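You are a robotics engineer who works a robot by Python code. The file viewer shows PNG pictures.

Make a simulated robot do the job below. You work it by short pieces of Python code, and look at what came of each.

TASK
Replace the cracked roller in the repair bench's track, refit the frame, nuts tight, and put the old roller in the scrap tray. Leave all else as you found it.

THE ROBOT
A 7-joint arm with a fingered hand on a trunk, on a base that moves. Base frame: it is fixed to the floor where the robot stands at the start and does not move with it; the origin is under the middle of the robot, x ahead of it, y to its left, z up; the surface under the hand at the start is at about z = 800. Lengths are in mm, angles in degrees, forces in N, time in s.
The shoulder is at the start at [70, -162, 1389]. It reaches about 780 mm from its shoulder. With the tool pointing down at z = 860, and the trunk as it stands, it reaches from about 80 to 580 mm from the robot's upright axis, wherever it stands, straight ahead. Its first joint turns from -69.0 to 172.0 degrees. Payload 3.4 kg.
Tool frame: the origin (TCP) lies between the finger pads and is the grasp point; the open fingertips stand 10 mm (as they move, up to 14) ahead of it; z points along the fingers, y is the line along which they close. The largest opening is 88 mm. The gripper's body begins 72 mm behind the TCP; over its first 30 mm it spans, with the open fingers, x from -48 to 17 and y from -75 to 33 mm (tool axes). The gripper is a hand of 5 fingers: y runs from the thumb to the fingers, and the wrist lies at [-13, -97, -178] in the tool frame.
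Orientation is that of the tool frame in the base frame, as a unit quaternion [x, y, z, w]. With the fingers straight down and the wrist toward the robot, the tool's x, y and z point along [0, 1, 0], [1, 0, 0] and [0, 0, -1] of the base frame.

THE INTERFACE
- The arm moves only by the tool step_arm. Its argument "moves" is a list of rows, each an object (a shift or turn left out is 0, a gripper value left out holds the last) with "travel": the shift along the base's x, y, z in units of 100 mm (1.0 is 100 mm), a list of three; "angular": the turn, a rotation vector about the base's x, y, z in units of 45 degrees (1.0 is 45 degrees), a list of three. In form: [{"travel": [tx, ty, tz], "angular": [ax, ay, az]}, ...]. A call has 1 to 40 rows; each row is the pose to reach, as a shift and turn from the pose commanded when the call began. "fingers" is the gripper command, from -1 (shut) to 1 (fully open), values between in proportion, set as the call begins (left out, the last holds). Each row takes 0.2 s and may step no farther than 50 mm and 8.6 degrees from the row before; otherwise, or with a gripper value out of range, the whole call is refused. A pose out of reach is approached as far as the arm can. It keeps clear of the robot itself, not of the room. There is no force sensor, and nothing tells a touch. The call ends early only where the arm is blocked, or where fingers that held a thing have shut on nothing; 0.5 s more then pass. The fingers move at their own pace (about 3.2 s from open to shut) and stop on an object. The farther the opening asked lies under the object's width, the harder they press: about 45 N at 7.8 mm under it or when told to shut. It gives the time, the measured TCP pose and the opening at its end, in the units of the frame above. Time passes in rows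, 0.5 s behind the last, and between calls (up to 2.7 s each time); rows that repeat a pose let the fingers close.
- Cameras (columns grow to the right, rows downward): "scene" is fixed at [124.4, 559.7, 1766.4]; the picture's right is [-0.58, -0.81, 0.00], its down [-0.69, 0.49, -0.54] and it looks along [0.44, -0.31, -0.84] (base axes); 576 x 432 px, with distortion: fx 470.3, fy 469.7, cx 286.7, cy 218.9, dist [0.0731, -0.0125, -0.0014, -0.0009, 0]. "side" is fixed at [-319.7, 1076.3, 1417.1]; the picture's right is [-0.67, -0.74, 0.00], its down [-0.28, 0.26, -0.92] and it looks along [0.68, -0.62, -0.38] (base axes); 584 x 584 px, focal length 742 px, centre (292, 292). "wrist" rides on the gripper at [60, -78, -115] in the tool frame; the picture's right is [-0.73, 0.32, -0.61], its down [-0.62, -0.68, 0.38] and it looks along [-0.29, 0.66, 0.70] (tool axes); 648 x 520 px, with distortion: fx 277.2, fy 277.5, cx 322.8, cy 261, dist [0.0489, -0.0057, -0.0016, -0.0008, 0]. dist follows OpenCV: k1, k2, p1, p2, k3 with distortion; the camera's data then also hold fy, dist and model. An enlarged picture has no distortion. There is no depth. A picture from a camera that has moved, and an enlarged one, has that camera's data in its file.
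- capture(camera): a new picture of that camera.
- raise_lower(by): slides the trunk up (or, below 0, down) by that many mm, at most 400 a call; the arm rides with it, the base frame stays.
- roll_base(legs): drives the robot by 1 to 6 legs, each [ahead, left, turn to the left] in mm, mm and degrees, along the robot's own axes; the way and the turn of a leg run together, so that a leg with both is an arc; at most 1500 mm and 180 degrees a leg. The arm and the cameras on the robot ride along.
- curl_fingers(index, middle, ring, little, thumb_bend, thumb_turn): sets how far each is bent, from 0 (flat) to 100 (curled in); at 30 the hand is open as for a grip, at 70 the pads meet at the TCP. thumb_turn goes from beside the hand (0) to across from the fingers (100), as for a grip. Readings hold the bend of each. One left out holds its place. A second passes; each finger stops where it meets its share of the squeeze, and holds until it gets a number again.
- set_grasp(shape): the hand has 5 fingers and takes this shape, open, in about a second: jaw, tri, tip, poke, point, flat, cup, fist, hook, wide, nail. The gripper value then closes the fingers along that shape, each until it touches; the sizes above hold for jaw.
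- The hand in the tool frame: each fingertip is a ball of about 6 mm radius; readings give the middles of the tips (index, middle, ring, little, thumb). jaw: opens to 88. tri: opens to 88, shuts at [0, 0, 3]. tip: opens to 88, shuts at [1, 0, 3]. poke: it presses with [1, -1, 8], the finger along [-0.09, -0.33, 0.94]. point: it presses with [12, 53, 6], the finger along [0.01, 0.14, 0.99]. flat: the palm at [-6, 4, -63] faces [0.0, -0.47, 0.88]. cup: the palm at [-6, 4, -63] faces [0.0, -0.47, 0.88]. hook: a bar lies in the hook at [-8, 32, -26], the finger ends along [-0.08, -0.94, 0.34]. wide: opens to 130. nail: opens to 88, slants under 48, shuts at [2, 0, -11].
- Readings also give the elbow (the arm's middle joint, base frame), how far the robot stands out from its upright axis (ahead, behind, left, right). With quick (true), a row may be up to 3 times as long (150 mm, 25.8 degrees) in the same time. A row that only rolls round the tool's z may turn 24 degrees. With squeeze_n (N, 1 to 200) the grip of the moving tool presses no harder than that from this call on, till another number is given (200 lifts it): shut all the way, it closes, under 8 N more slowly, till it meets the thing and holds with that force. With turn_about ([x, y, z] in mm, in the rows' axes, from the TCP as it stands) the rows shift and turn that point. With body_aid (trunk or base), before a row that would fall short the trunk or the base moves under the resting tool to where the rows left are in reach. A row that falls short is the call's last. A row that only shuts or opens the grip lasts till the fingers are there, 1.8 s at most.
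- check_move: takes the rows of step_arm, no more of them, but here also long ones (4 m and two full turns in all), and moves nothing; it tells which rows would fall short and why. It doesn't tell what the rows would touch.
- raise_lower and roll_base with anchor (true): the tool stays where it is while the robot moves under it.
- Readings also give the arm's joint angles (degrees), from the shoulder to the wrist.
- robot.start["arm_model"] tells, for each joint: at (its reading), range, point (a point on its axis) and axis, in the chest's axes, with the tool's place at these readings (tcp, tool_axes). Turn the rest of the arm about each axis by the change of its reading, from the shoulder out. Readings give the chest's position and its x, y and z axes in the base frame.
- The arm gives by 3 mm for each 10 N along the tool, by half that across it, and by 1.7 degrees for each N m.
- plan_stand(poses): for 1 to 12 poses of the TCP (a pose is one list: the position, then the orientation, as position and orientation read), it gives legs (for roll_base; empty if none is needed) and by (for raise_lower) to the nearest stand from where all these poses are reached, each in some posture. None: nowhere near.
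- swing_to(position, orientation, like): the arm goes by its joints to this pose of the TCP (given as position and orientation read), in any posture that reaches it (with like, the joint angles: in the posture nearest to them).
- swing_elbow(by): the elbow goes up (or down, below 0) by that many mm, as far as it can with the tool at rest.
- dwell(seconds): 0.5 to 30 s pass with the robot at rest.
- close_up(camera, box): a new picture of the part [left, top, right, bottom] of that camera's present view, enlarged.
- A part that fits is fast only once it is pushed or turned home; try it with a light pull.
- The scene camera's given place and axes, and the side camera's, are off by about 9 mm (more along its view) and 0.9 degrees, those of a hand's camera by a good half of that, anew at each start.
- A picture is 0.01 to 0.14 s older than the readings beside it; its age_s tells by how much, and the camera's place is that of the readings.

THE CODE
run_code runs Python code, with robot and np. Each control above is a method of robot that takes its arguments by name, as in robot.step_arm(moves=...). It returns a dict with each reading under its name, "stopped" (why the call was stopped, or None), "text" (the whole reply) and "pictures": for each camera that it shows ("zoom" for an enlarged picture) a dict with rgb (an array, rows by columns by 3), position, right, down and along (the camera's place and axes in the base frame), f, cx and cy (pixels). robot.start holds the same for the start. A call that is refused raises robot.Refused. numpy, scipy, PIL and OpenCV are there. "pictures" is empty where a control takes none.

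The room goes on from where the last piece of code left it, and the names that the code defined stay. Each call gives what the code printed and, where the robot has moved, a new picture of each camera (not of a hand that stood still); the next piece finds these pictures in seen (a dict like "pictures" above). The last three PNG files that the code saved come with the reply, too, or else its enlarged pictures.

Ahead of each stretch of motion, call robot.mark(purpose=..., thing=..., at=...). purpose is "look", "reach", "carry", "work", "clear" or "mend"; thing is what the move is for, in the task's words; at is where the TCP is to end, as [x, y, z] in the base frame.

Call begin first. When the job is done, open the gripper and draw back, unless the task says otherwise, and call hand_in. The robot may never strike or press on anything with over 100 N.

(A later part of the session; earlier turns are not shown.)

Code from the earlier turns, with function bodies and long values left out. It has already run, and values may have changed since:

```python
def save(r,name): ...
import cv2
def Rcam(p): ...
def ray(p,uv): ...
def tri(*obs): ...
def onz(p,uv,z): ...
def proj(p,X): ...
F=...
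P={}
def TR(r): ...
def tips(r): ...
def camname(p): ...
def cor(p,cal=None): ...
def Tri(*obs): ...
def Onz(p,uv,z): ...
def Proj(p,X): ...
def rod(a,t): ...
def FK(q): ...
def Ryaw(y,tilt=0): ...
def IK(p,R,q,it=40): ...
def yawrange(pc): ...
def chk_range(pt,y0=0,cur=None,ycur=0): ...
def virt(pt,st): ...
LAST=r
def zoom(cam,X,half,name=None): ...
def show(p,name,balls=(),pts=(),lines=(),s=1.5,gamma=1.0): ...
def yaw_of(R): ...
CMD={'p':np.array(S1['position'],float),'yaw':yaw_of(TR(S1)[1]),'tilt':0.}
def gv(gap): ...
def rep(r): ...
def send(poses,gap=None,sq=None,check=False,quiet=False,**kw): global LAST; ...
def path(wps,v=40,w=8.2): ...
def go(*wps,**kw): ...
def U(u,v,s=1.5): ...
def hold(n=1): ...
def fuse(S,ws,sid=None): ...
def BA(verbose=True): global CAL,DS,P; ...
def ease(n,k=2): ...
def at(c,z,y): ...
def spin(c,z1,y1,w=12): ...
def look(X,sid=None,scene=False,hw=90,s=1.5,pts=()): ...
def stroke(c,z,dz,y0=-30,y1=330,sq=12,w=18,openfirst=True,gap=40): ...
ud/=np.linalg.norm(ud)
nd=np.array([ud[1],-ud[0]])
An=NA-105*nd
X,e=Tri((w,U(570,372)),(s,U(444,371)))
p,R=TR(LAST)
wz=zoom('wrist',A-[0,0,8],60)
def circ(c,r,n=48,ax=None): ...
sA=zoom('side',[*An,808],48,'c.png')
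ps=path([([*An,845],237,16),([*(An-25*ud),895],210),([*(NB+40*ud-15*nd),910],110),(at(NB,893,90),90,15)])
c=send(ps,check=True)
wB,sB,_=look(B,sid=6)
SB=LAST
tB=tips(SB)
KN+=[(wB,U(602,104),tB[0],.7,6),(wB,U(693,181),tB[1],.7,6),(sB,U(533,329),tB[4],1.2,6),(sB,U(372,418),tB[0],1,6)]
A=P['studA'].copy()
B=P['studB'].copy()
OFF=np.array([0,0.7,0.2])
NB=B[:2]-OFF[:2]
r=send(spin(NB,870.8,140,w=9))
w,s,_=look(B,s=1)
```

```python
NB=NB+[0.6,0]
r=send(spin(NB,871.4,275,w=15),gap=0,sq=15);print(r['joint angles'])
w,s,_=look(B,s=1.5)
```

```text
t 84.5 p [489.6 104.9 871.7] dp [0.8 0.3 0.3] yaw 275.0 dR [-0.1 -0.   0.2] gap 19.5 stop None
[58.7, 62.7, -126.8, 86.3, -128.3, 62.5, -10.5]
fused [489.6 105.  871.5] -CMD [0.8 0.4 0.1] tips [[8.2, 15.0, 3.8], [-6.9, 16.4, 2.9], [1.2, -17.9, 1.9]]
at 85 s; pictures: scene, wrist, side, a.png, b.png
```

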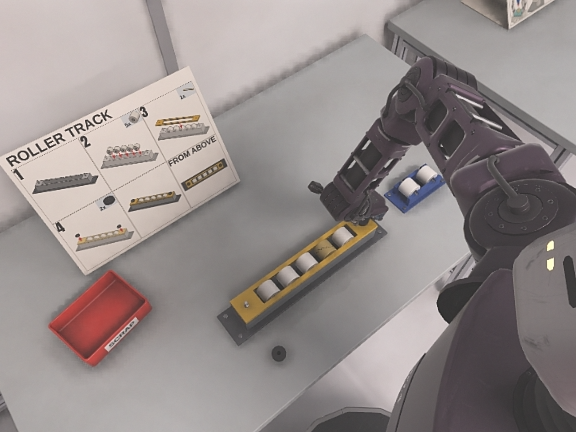

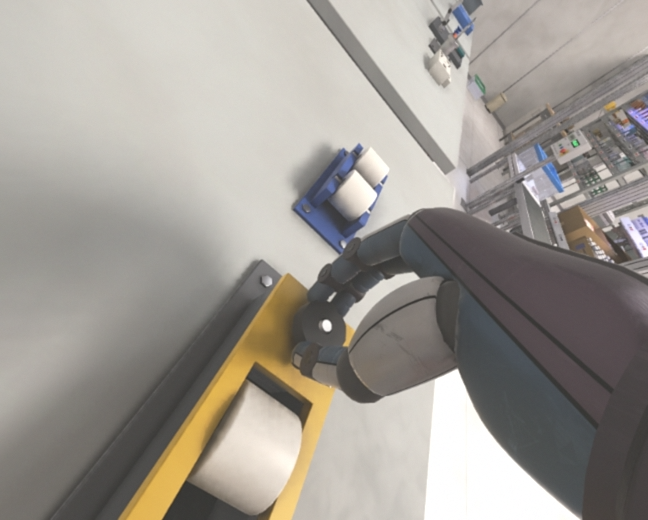

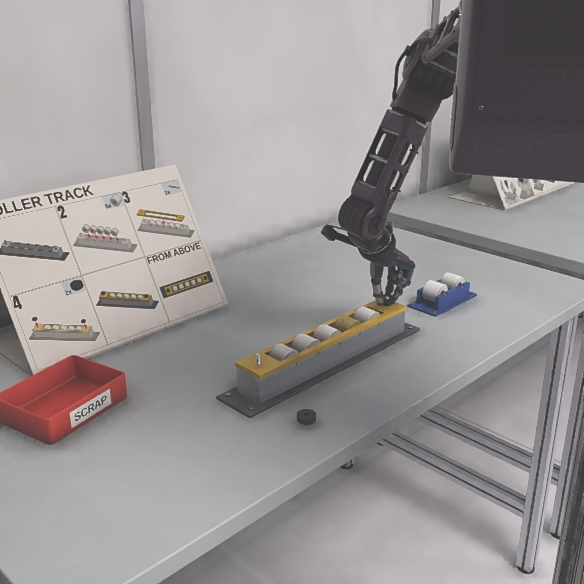

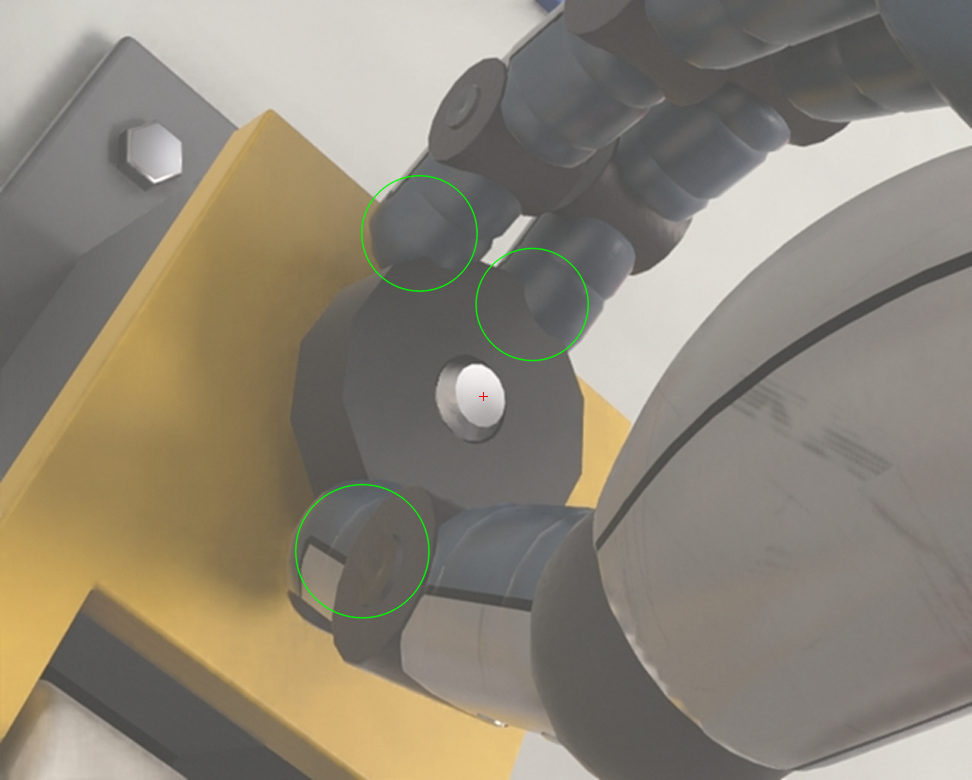

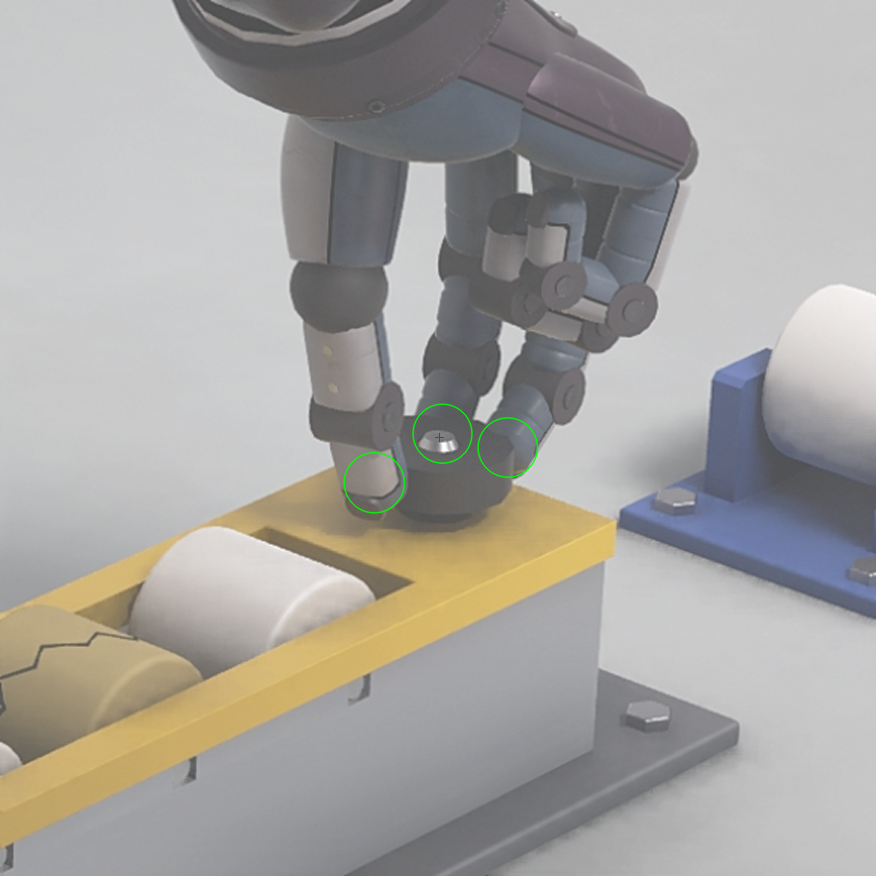

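```python
wSp=zoom('wrist',[505,-95,830],65,'c.png');fuse(LAST,[wSp]);SSp=LAST
NB=NB-[0.3,0]
stroke(NB,871.0,1.8,y0=-95,y1=275)
stroke(NB,872.5,1.8,y0=-95,y1=275)
stroke(NB,874.0,3.8,y0=-95,y1=275)
w,s,_=look(B,s=1.5)
```

```text
t 93.3 p [488.7 105.5 872.1] dp [0.2 1.  1.1] yaw -95.0 dR [ 0.   0.2 -0. ] gap 21.3 stop None
t 98.7 p [488.7 105.9 872. ] dp [ 0.2  1.3 -0.8] yaw 275.0 dR [0.2 0.2 0.3] gap 20.5 stop None
rise -0.1 [[8.0, 15.2, 3.6], [-7.1, 15.9, 4.1], [-0.3, -18.8, 1.9]]
t 106.8 p [488.4 104.8 873.7] dp [-0.1  0.3  1.2] yaw -95.0 dR [0.  0.1 0.2] gap 22.9 stop None
t 112.5 p [490.4 103.2 873.3] dp [ 1.9 -1.4 -1. ] yaw 275.0 dR [-0.1  0.5  0. ] gap 20.2 stop None
rise -0.4 [[7.4, 14.1, 2.9], [-7.1, 14.9, 4.0], [1.6, -19.2, 3.3]]
t 120.8 p [490.4 103.6 873.5] dp [ 1.9 -0.9 -0.5] yaw -95.0 dR [0.  0.  0.1] gap 20.3 stop None
t 126.4 p [490.4 106.7 876.1] dp [ 1.9  2.1 -1.7] yaw 275.0 dR [ 0.1  0.5 -0.1] gap 18.5 stop None
rise 2.6 [[8.4, 12.4, 3.8], [-8.8, 16.0, 4.4], [1.2, -18.6, 2.3]]
fused [490.7 105.1 876. ] -CMD [ 2.1  0.5 -1.8] tips [[8.4, 12.4, 3.8], [-8.8, 16.0, 4.4], [1.2, -18.6, 2.3]]
at 126 s; pictures: scene, wrist, side, c.png, a.png, b.png
```

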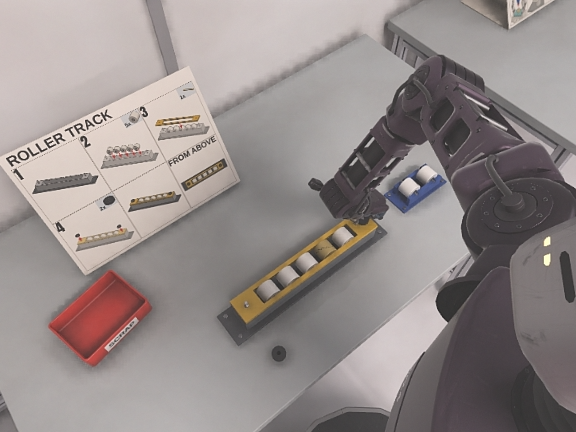

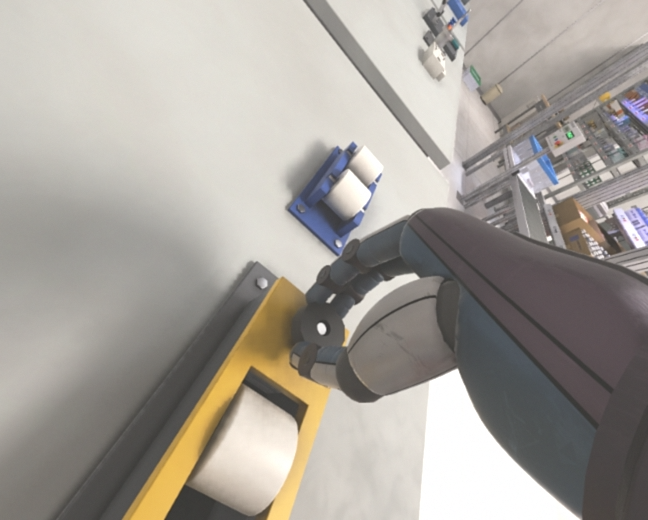

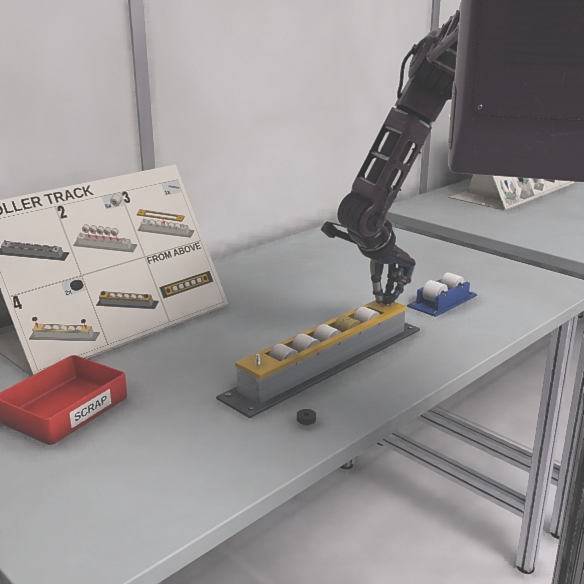

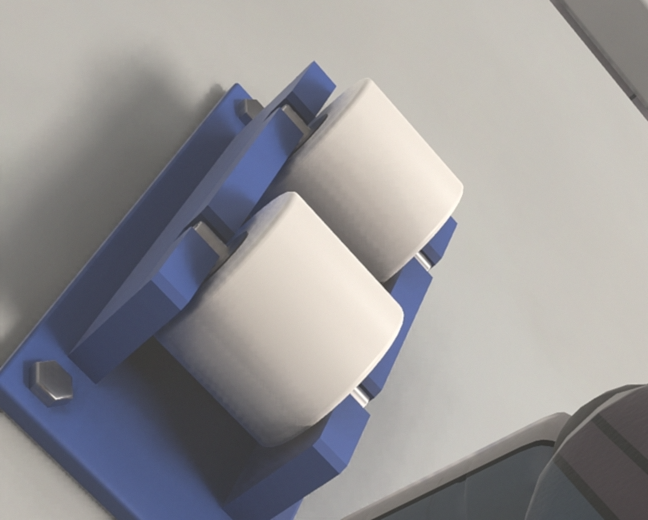

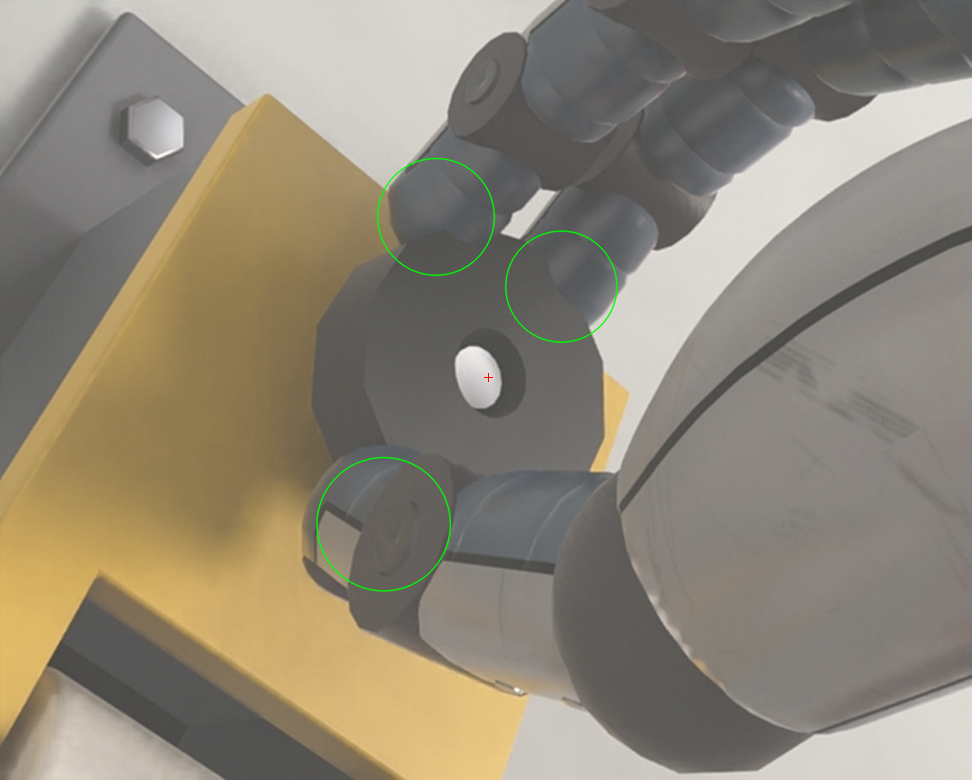

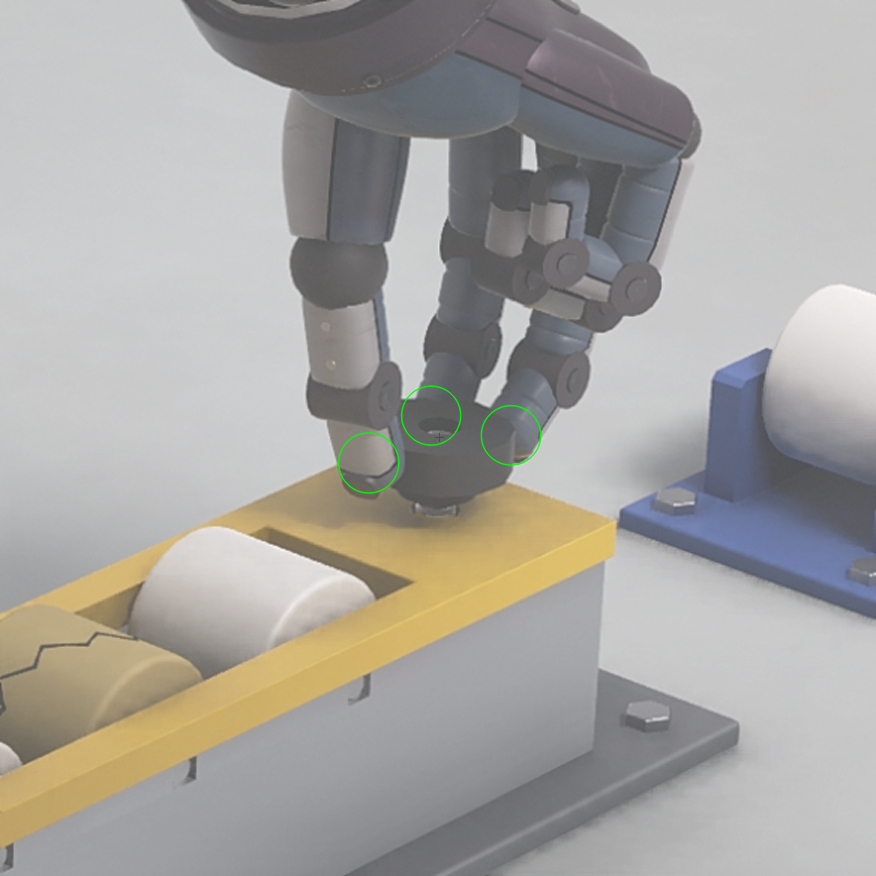

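```python
NB=NB-[0.6,0]
stroke(NB,874.5,4.0,y0=-80,y1=165)
w,s,_=look(B,s=1.5)
```

```text
t 134.6 p [489.  105.8 874.4] dp [ 1.1  1.2 -0.1] yaw -80.0 dR [ 0.2  0.  -0. ] gap 23.1 stop None
t 138.9 p [487.1 103.9 878.2] dp [-0.2 -0.2 -0.3] yaw 165.0 dR [-0.  -0.2  0. ] gap 19.8 stop None
rise 3.8 [[6.8, 14.3, 2.7], [-7.1, 15.5, 4.7], [1.3, -18.0, 2.1]]
fused [487.8 103.1 878.4] -CMD [ 0.5 -1.  -0.1] tips [[6.8, 14.3, 2.7], [-7.1, 15.5, 4.7], [1.3, -18.0, 2.1]]
at 139 s; pictures: scene, wrist, side, a.png, b.png
```

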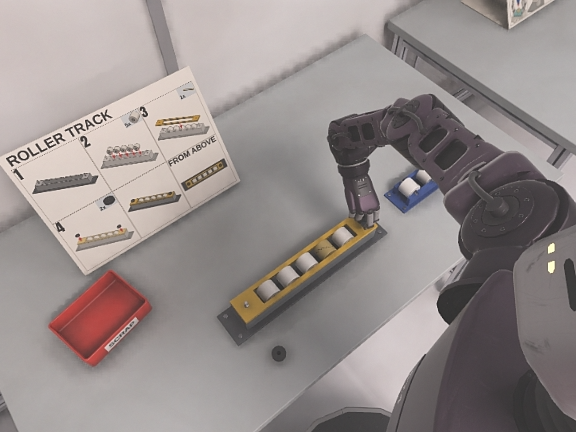

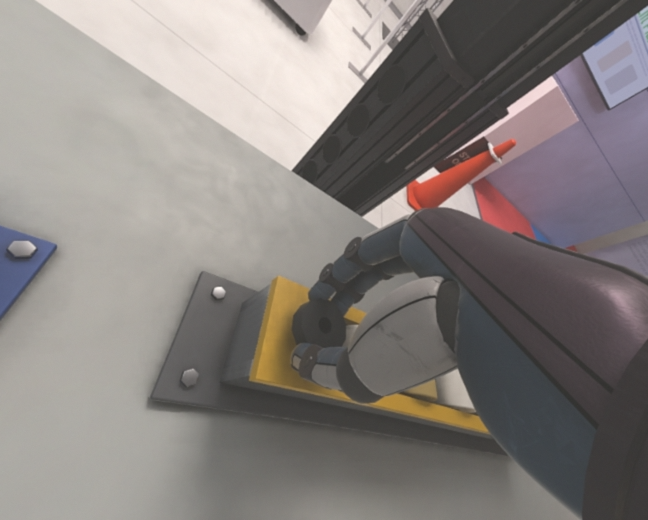

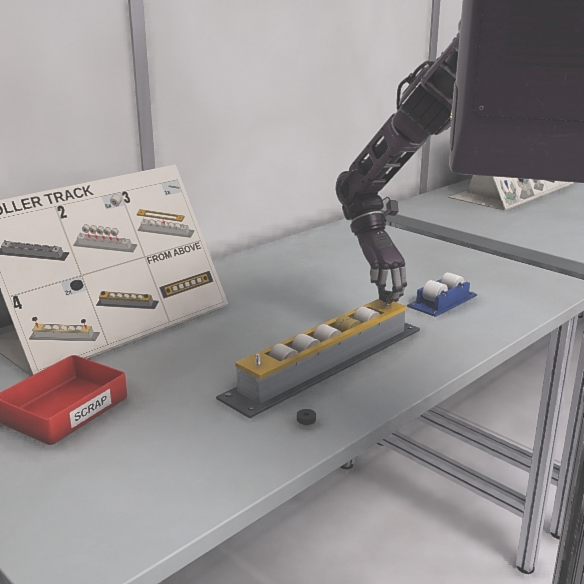

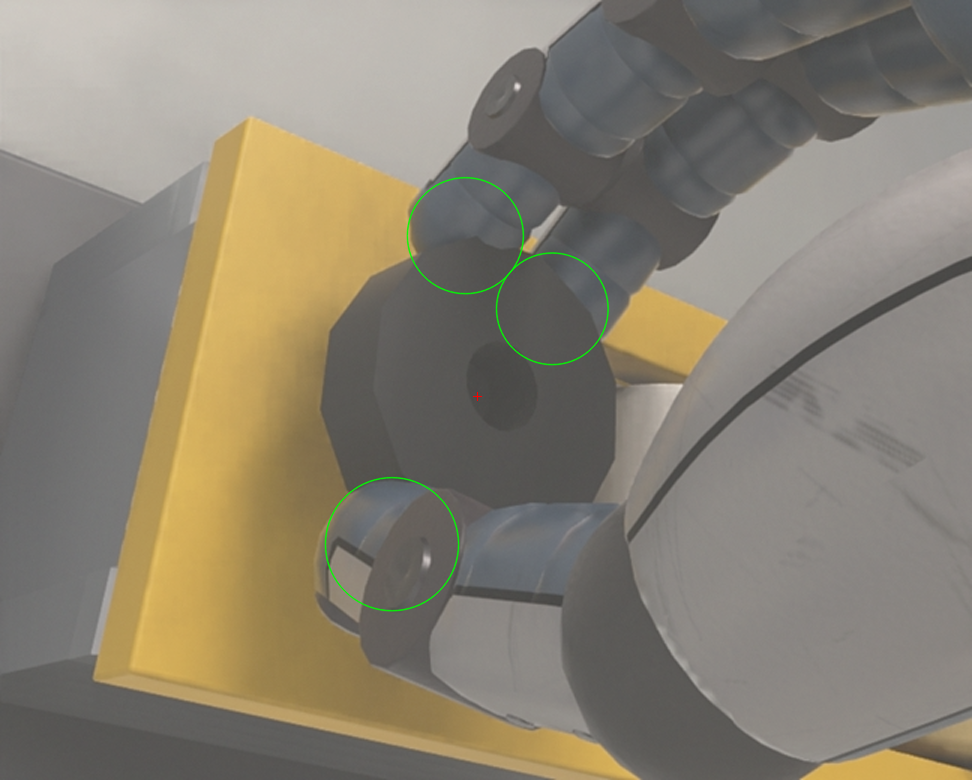

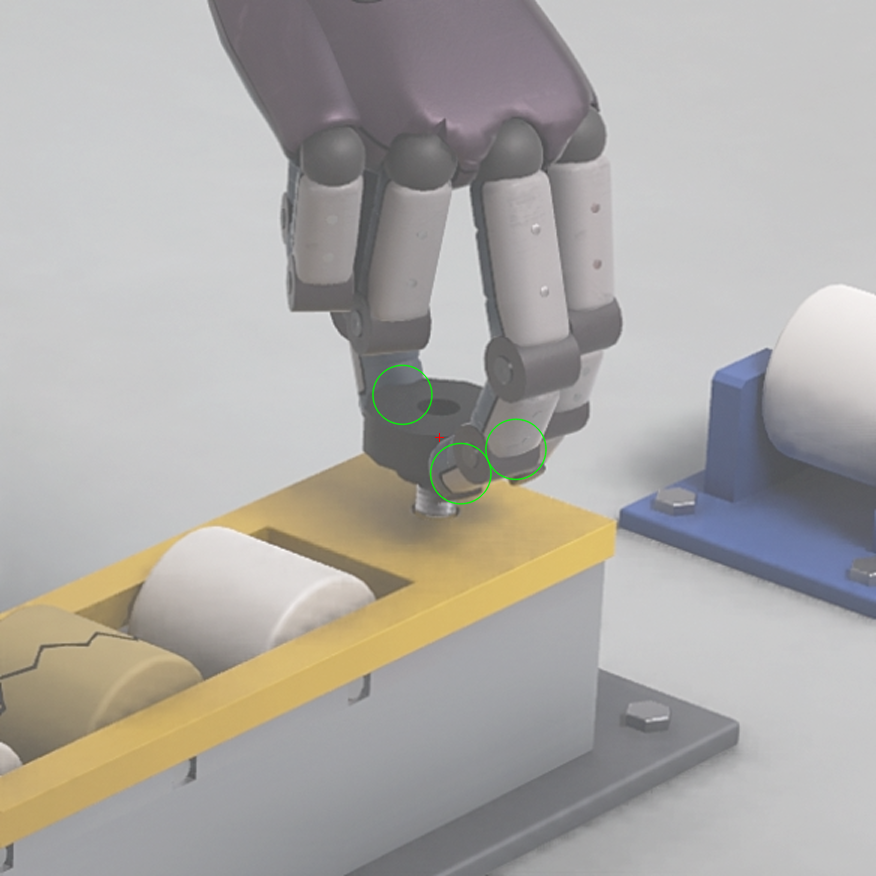

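```python
Bn=NB-105*nd
robot.mark(purpose='carry',thing='right nut to the bench',at=[*Bn,813])
r=go((at(NB,886,165),165,4),(at(NB,903,165),165,9))
assert r['finger_gap']>17 and r['position'][2]>900
ps=path([([*(NB-50*nd),903],135),([*Bn,880],105),([*Bn,821],80,20),([*Bn,812.9],80,4)]);c=send(ps,check=True);print(c);assert c.startswith('every')
r=send(ps)
robot.mark(purpose='clear',thing='right nut',at=[*Bn,850])
send(hold(1),gap=44)
w,s,_=look(np.array([*Bn,814.5]),s=1)
cA=zoom('scene',[*An,814],48,'c.png')
```

```text
t 140.7 p [486.5 103.8 903.5] dp [-0.8 -0.3  0.5] yaw 165.0 dR [-0.  -0.2  0. ] gap 21.1 stop None
every row is in reach
fingertips at the last pose, as now bent (base frame): [[378.0, 116.0, 810.0], [392.0, 115.0, 810.0], [403.0, 94.0, 868.0], [412.0, 90.0, 872.0], [379.0, 82.0, 811.0]]
t 144.1 p [381.3 100.6 813.9] dp [-1.2  0.5  1. ] yaw 80.0 dR [ 0.1 -0.   0. ] gap 21.0 stop None
t 145.7 p [381.3 100.5 814.1] dp [-1.2  0.4  1.2] yaw 80.0 dR [ 0.1 -0.   0. ] gap 43.0 stop None
fused [381.3 100.8 813.4] -CMD [-1.2  0.7  0.5] tips [[8.2, 27.8, 3.8], [-7.5, 27.4, 4.1], [-0.3, -29.4, 2.9]]
at 146 s; pictures: scene, wrist, side, a.png, b.png, c.png
```

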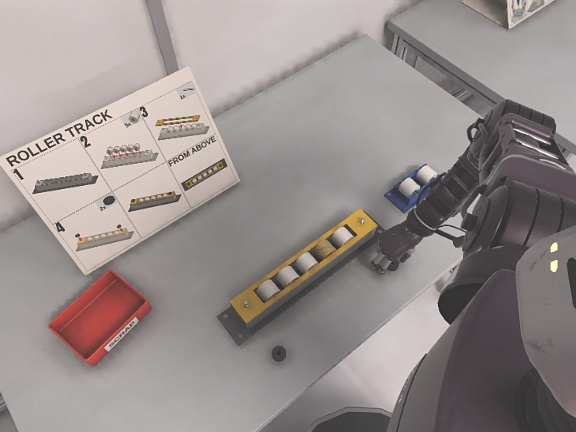

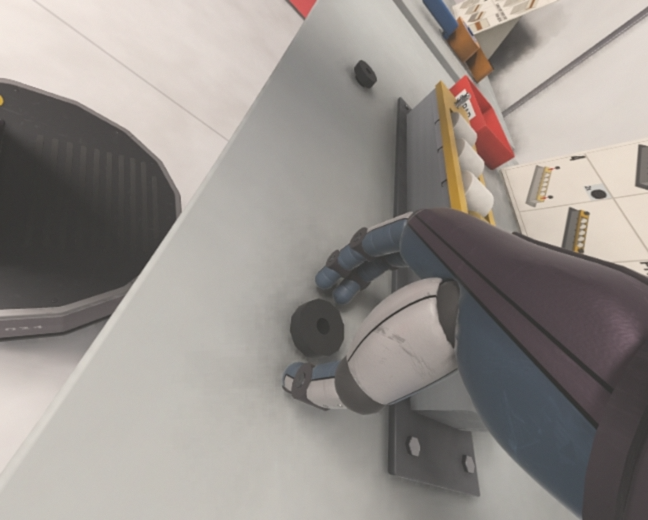

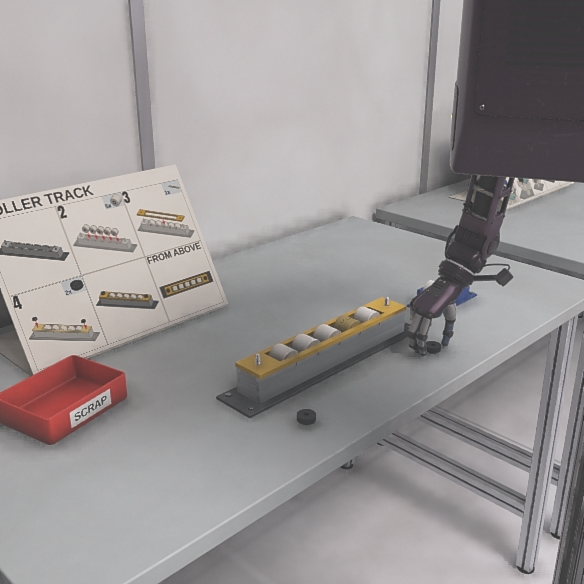

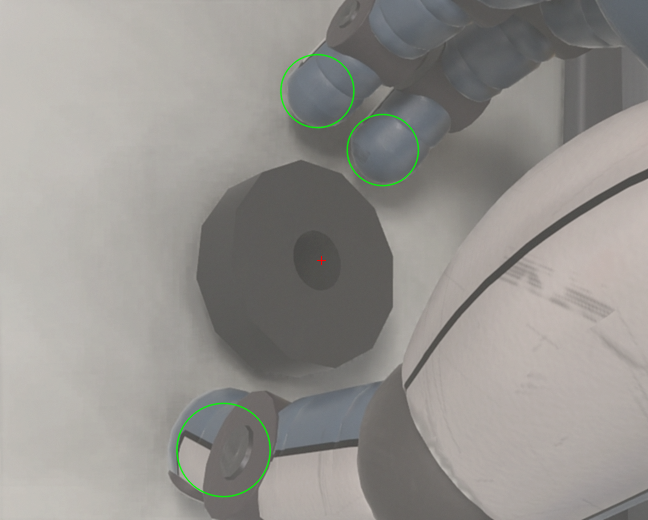

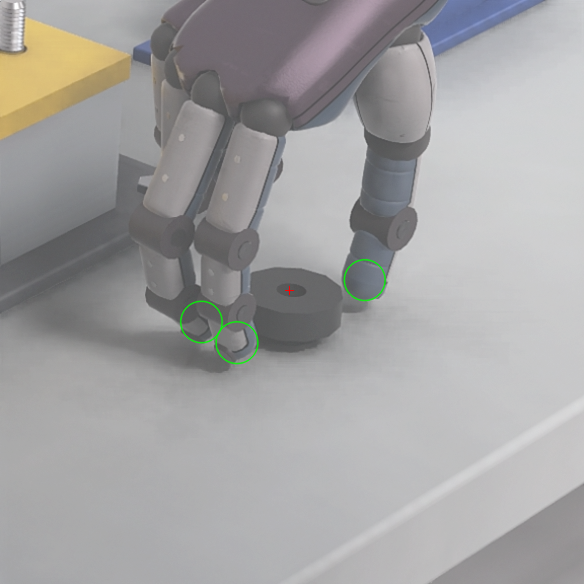

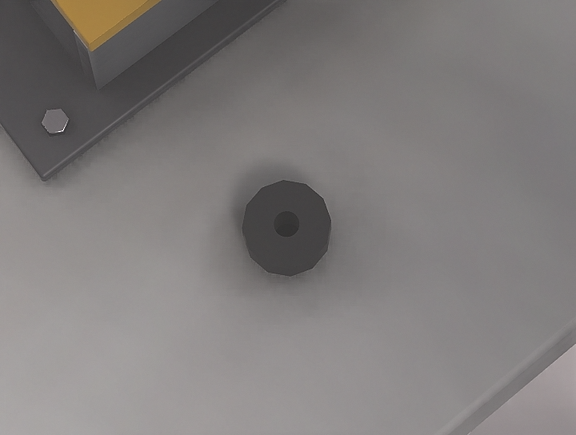

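```python
nutB,e=Tri((w,(317,260)),(s,(291,290.5)));print(nutB,e)
nutA,e=Tri((cA,(286.5,223.5)),(sA,(294,274.5)));print(nutA,e)
C=(A+B)[:2]/2;ud=(A-B)[:2];ud/=np.linalg.norm(ud);nd=np.array([ud[1],-ud[0]]);TY=np.degrees(np.arctan2(nd[1],nd[0]))
OFF=np.array([0,0.7,0.3]);NC=C-OFF[:2]
robot.mark(purpose='reach',thing='frame',at=[*NC,858])
send(path([([*Bn,840],76,14)]),quiet=True)
ps=path([([*(Bn+25*ud+10*nd),890],58),([*(NC-12*ud-8*nd),902],TY+8),([*NC,880],TY,14),([*NC,858.1],TY,8)]);c=send(ps,check=True);print(c);assert c.startswith('every')
send(ps,gap=74)
w,s,_=look(np.array([*C,858.8]),s=1.3,hw=120)
```

```text
[382.   99.8 814.5] [np.float64(0.07231692098620429), np.float64(0.07231692098631651)]
[368.4 420.5 814.5] [np.float64(0.013218731828629596), np.float64(0.01321873182842524)]
every row is in reach
fingertips at the last pose, as now bent (base frame): [[509.0, 274.0, 856.0], [509.0, 258.0, 855.0], [476.0, 243.0, 906.0], [475.0, 233.0, 911.0], [452.0, 263.0, 856.0]]
t 150.8 p [480.3 265.1 857.9] dp [-0.8  0.8 -0.2] yaw 2.4 dR [0.1 0.2 0. ] gap 74.6 stop None
fused [480.1 265.3 858. ] -CMD [-1.   1.1 -0.1] tips [[7.5, 43.1, 4.5], [-7.5, 43.5, 3.1], [-0.3, -43.8, 3.8]]
at 151 s; pictures: scene, wrist, side, a.png, b.png
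```

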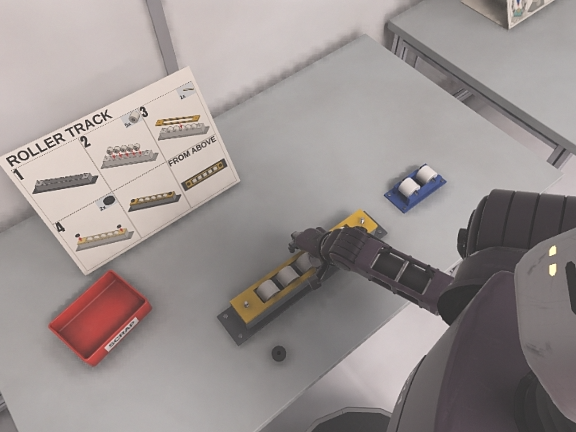

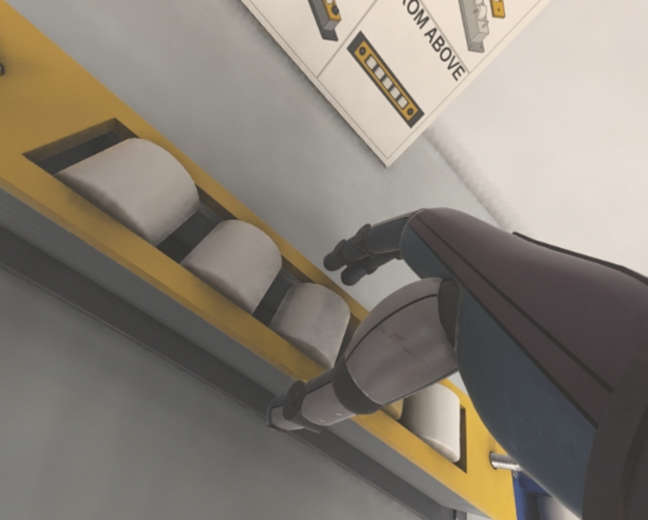

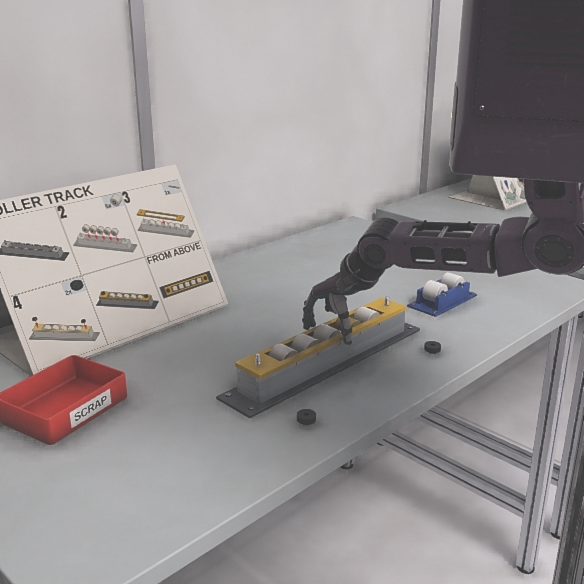

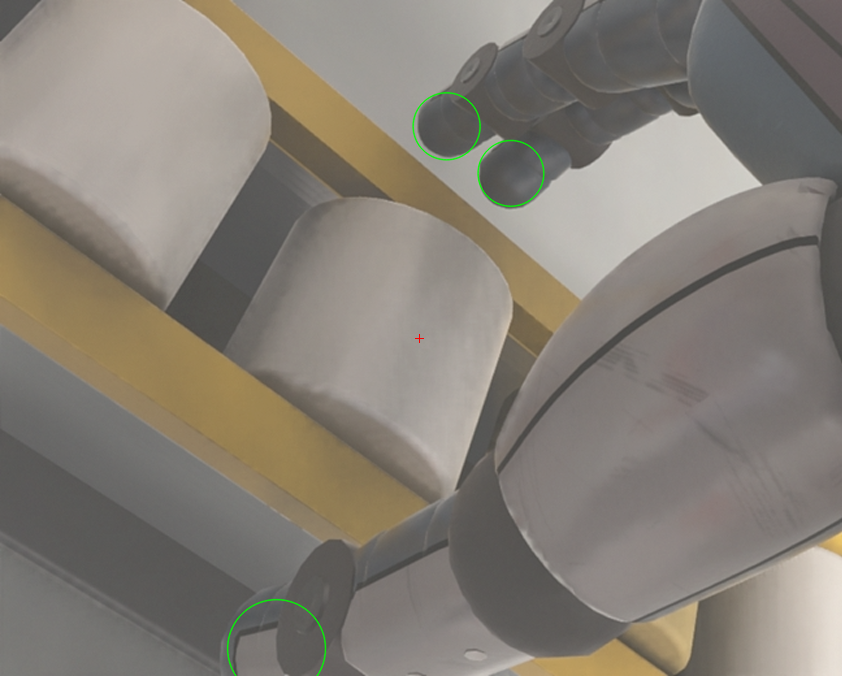

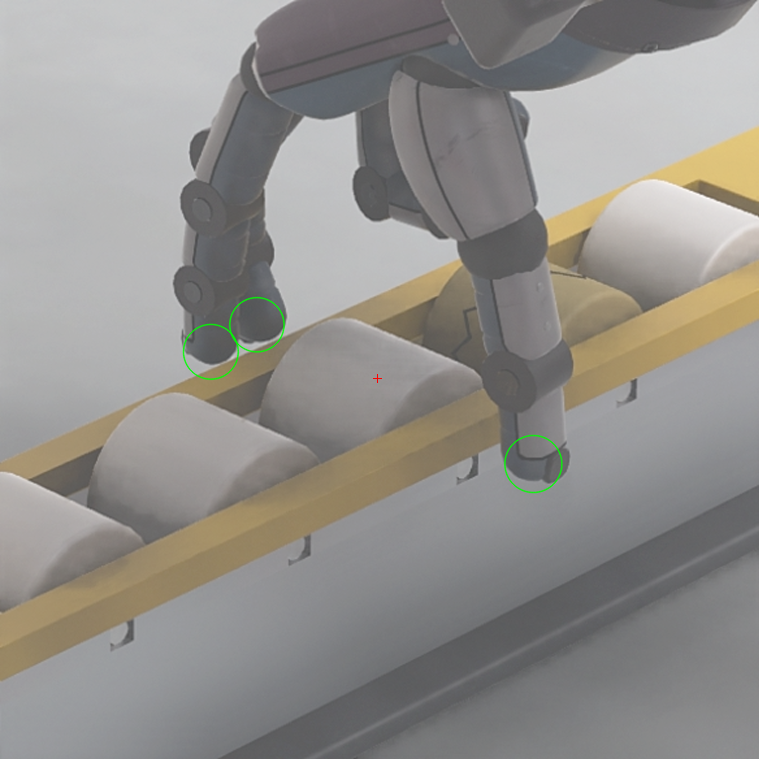

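```python
r=send(hold(1),gap=0,sq=22);print(r['text'])
FGRIP=dict(CMD)
wF0=robot.capture(camera='wrist')['pictures']['wrist'];fuse(LAST,[wF0]);SF0=LAST
wF0a=zoom('wrist',P['wA_far'],100);wF0b=zoom('wrist',P['fB_near'],80);fuse(SF0,[wF0a,wF0b])
Fn=(nutA+nutB)[:2]/2-OFF[:2]
robot.mark(purpose='carry',thing='frame to the bench',at=[*Fn,822])
r=go(([*NC,864],TY,2))
print(r['fingertips'])
zA=zoom('side',A,48,'a.png');zB=zoom('side',B,48,'b.png');zC=zoom('side',[*C,860],48,'c.png')
```

```text
t 153.4 p [480.7 264.9 858.1] dp [-0.4  0.6  0. ] yaw 2.4 dR [-0.   0.2  0. ] gap 48.1 stop None
t: 153.4
position: [480.7, 264.9, 858.1]
orientation: [0.692, 0.722, -0.001, -0.001]
finger_gap: 48.1
shape: tri
bend: [45.0, 45.0, 100.0, 100.0, 49.0, 99.0]
fingertips: [[8.0, 33.2, 3.3], [-6.9, 32.3, 2.9], [-20.7, -5.2, -53.6], [-30.8, -4.4, -58.7], [0.1, -30.4, 2.4]]
joint angles: [-19.4, 12.3, 13.4, 99.4, 2.8, -48.0, 22.1]
elbow: [141.2, 172.6, 1096.2]
joints allow a turn about the tool's z of: [40.0, -50.0]
trunk travel left (down, up): [-875.0, 65.0]
robot x, y, heading: [29.3, 379.4, 29.7]
stands out: [389.0, 261.0, 261.0, 380.0]
chest position: [27.6, 376.1, 1388.4]
chest axes: [[0.8677, 0.497, 0.0006], [-0.497, 0.8677, 0.0015], [0.0002, -0.0016, 1.0]]
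t 154.4 p [480.6 264.8 863.9] dp [-0.5  0.5 -0.1] yaw 2.4 dR [-0.   0.2  0.2] gap 48.1 stop None
[[8.0, 33.2, 3.3], [-6.9, 32.3, 2.9], [-21.8, -3.7, -55.2], [-30.8, -4.4, -58.7], [0.1, -30.4, 2.4]]
at 154 s; pictures: scene, wrist, side, a.png, b.png, c.png
```

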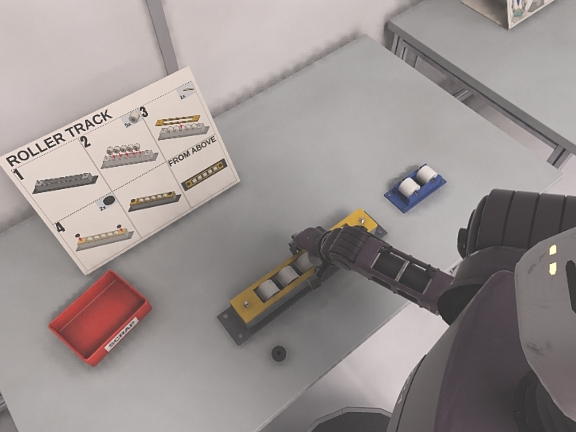

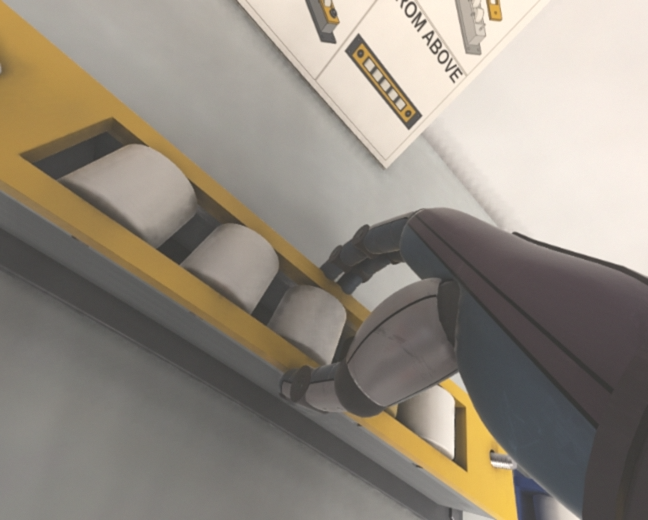

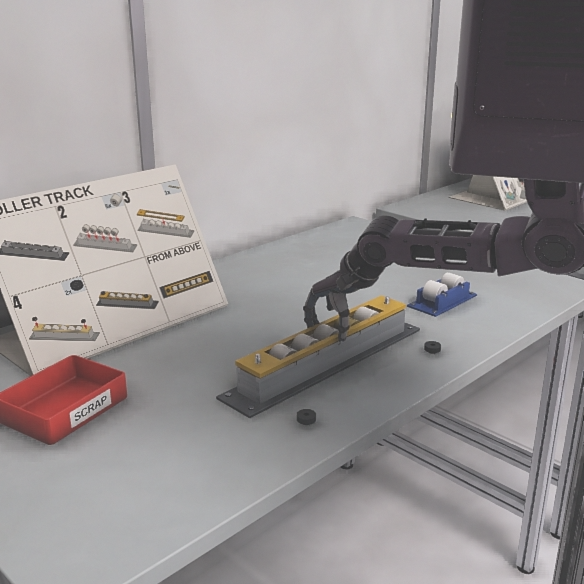

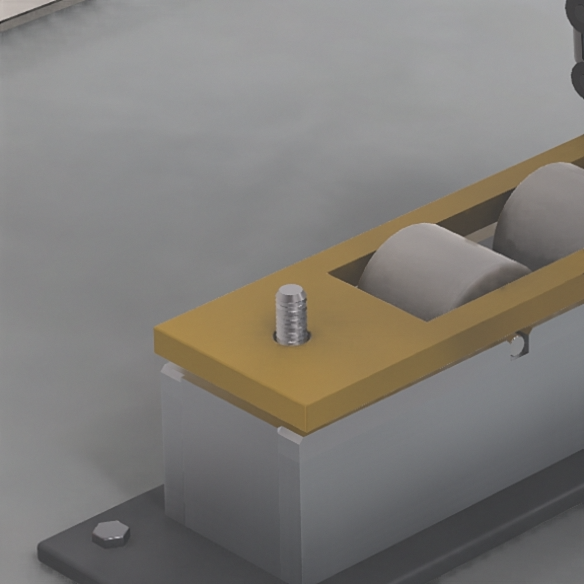

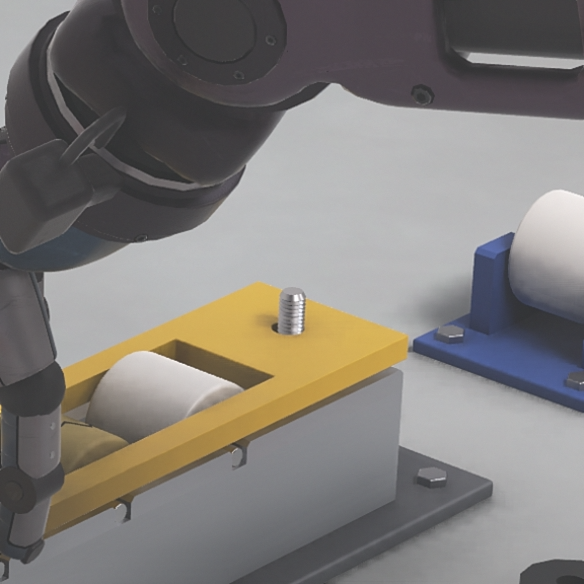

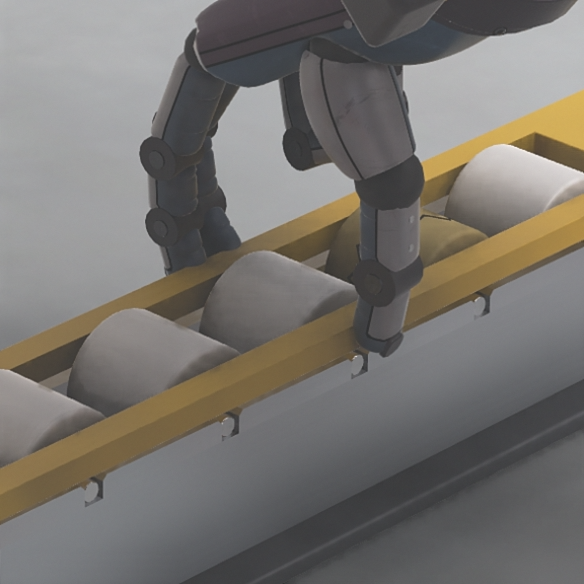

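```python
r=go(([*NC,885],TY,3),([*NC,898],TY,6))
print(r['fingertips'])
zA=zoom('side',A,48,'a.png');zB=zoom('side',B,48,'b.png');zC=zoom('side',[*C,885],48,'c.png')
```

```text
t 156.8 p [480.2 264.2 898.7] dp [-0.9 -0.1  0.7] yaw 2.4 dR [-0.   0.2  0.2] gap 46.5 stop None
[[8.0, 33.2, 3.3], [-6.9, 32.3, 2.9], [-21.8, -3.7, -55.2], [-30.8, -4.4, -58.7], [0.9, -30.5, 2.3]]
at 157 s; pictures: scene, wrist, side, a.png, b.png, c.png
```

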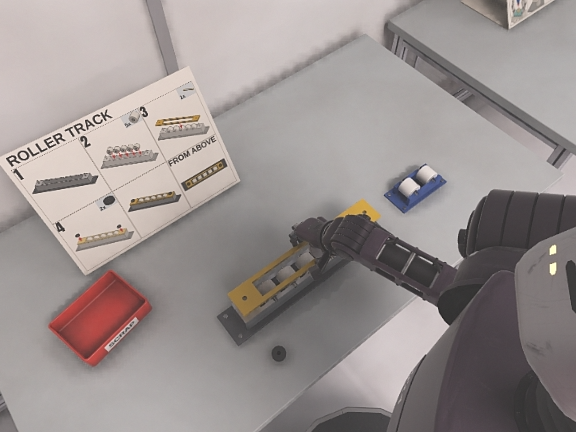

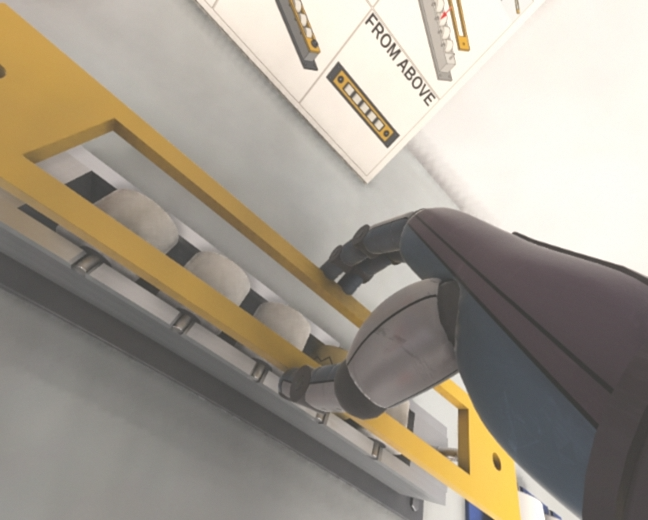

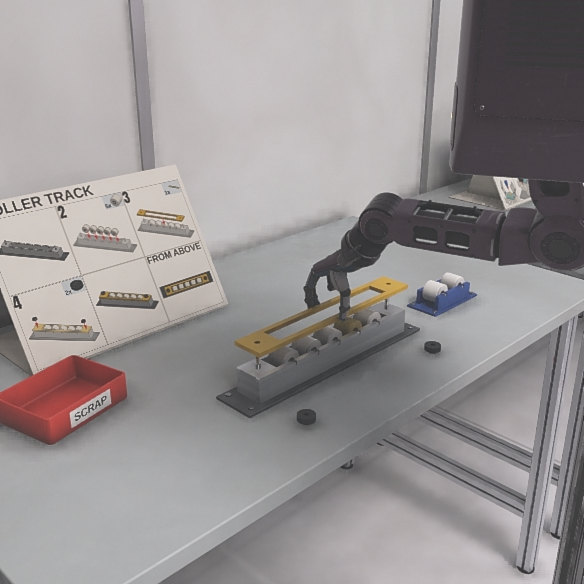

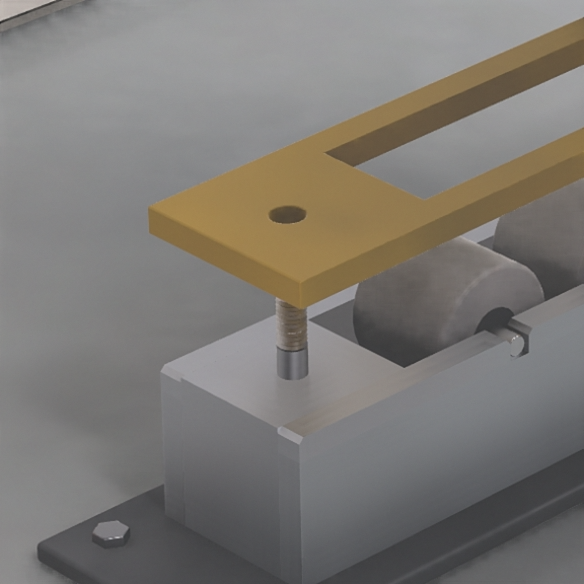

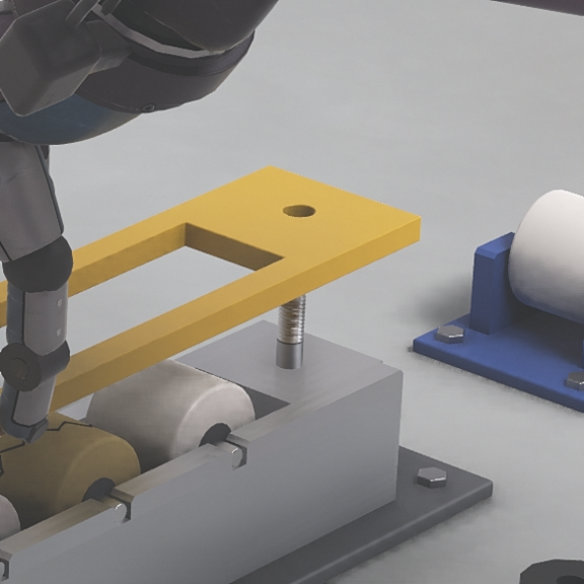

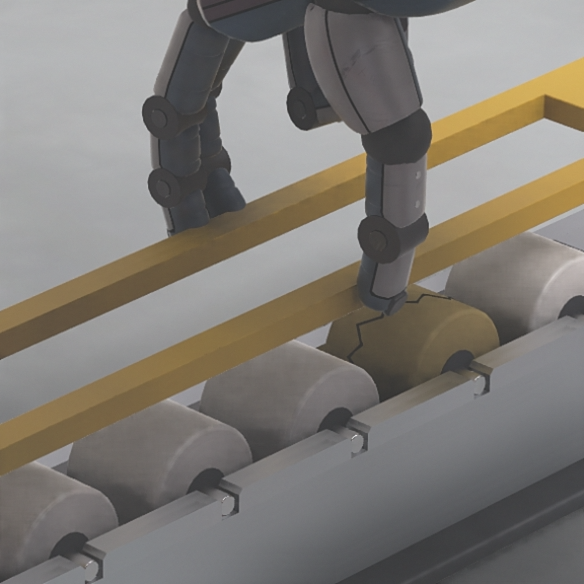

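```python
cA=zoom('scene',A+[0,0,20],48,'a.png');cB=zoom('scene',B+[0,0,20],48,'b.png')
def hole(p,guess,rad=32,dbg=False):
    im=np.asarray(p['rgb']).astype(float);u,v=int(guess[0]),int(guess[1])
    sub=cv2.GaussianBlur(im[:,:,0]-im[:,:,2],(0,0),0.8)[v-rad:v+rad+1,u-rad:u+rad+1]
    bg=np.median(np.r_[sub[0],sub[-1],sub[:,0],sub[:,-1]])
    m=(sub<bg*0.8).astype(np.uint8);cs,_=cv2.findContours(m,cv2.RETR_EXTERNAL,cv2.CHAIN_APPROX_NONE)
    c=max(cs,key=cv2.contourArea);el=cv2.fitEllipse(cv2.convexHull(c))
    if dbg: print('ell',np.array(el[0])+[u-rad,v-rad],np.array(el[1]))
    return (el[0][0]+u-rad,el[0][1]+v-rad)
hA,e=Tri((cA,hole(cA,Proj(cA,A+[0,0,20])[0],dbg=True)),(zA,hole(zA,(287,214),dbg=True)));print(hA,e)
hB,e=Tri((cB,hole(cB,Proj(cB,B+[0,0,20])[0],40,dbg=True)),(zB,hole(zB,(298,210),dbg=True)));print(hB,e)
print(np.linalg.norm(hA-hB))
```

```text
ell [285.3 212.5] [29.1 31.3]
ell [287.6 214.6] [19.1 39. ]
[474.9 424.9 895.9] [np.float64(0.15509910285691259), np.float64(0.15509910285700163)]
ell [285.9 245.4] [83.  90.1]
ell [300.3 211. ] [12.5 30.5]
[473.9 120.5 909.2] [np.float64(0.030000056827844946), np.float64(0.03000005682770837)]
304.77475043428853
at 157 s; pictures: a.png, b.png
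```

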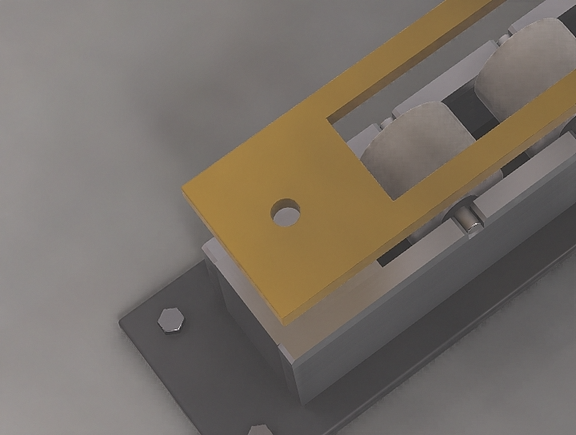

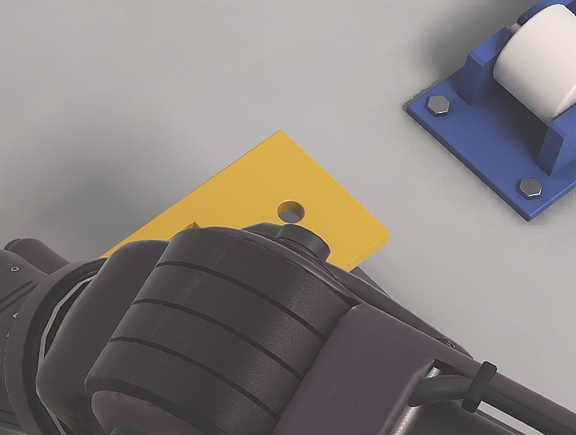

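```python
hB,e=Tri((cB,(290.5,211.5)),(zB,(298.5,210.5)));print(hB,e,np.linalg.norm(hA-hB))
print(Tri((cA,(181,188)),(zA,(148,204))),Tri((cA,(281,317)),(zA,(300,282))))
d=hA-hB;print('yaw',np.degrees(np.arctan2(-d[0],d[1])),'centre-CMD',(hA+hB)/2-CMD['p'])
dxy=(nutA+nutB)[:2]/2-(hA+hB)[:2]/2;Fn=CMD['p'][:2]+dxy
zF=CMD['p'][2]-((hA+hB)[2]/2-822.5);print(Fn,zF)
ps=path([([*(NC-15*nd),899],TY,10),([*(Fn+15*nd),897],TY,22),([*Fn,885],TY,12),([*Fn,zF+9],TY,14),([*Fn,zF+5],TY,5)]);print(send(ps,check=True))
```

```text
[487.1 105.4 901.2] [np.float64(0.007061732914779845), np.float64(0.0070617329148706465)] 319.82367065566234
(array([502.2, 448.2, 896.6]), [np.float64(0.029468918009340827), np.float64(0.02946891800930034)]) (array([445.8, 445.5, 895.3]), [np.float64(0.3422715328949898), np.float64(0.3422715328951579)])
yaw 2.1827773866980857 centre-CMD [-0.   0.9  0.5]
[375.2 259.3] 821.9759474128389
every row is in reach
fingertips at the last pose, as now bent (base frame): [[408.0, 269.0, 824.0], [408.0, 254.0, 824.0], [372.0, 238.0, 883.0], [371.0, 228.0, 886.0], [344.0, 259.0, 825.0]]
at 157 s; pictures: scene, wrist, side
```

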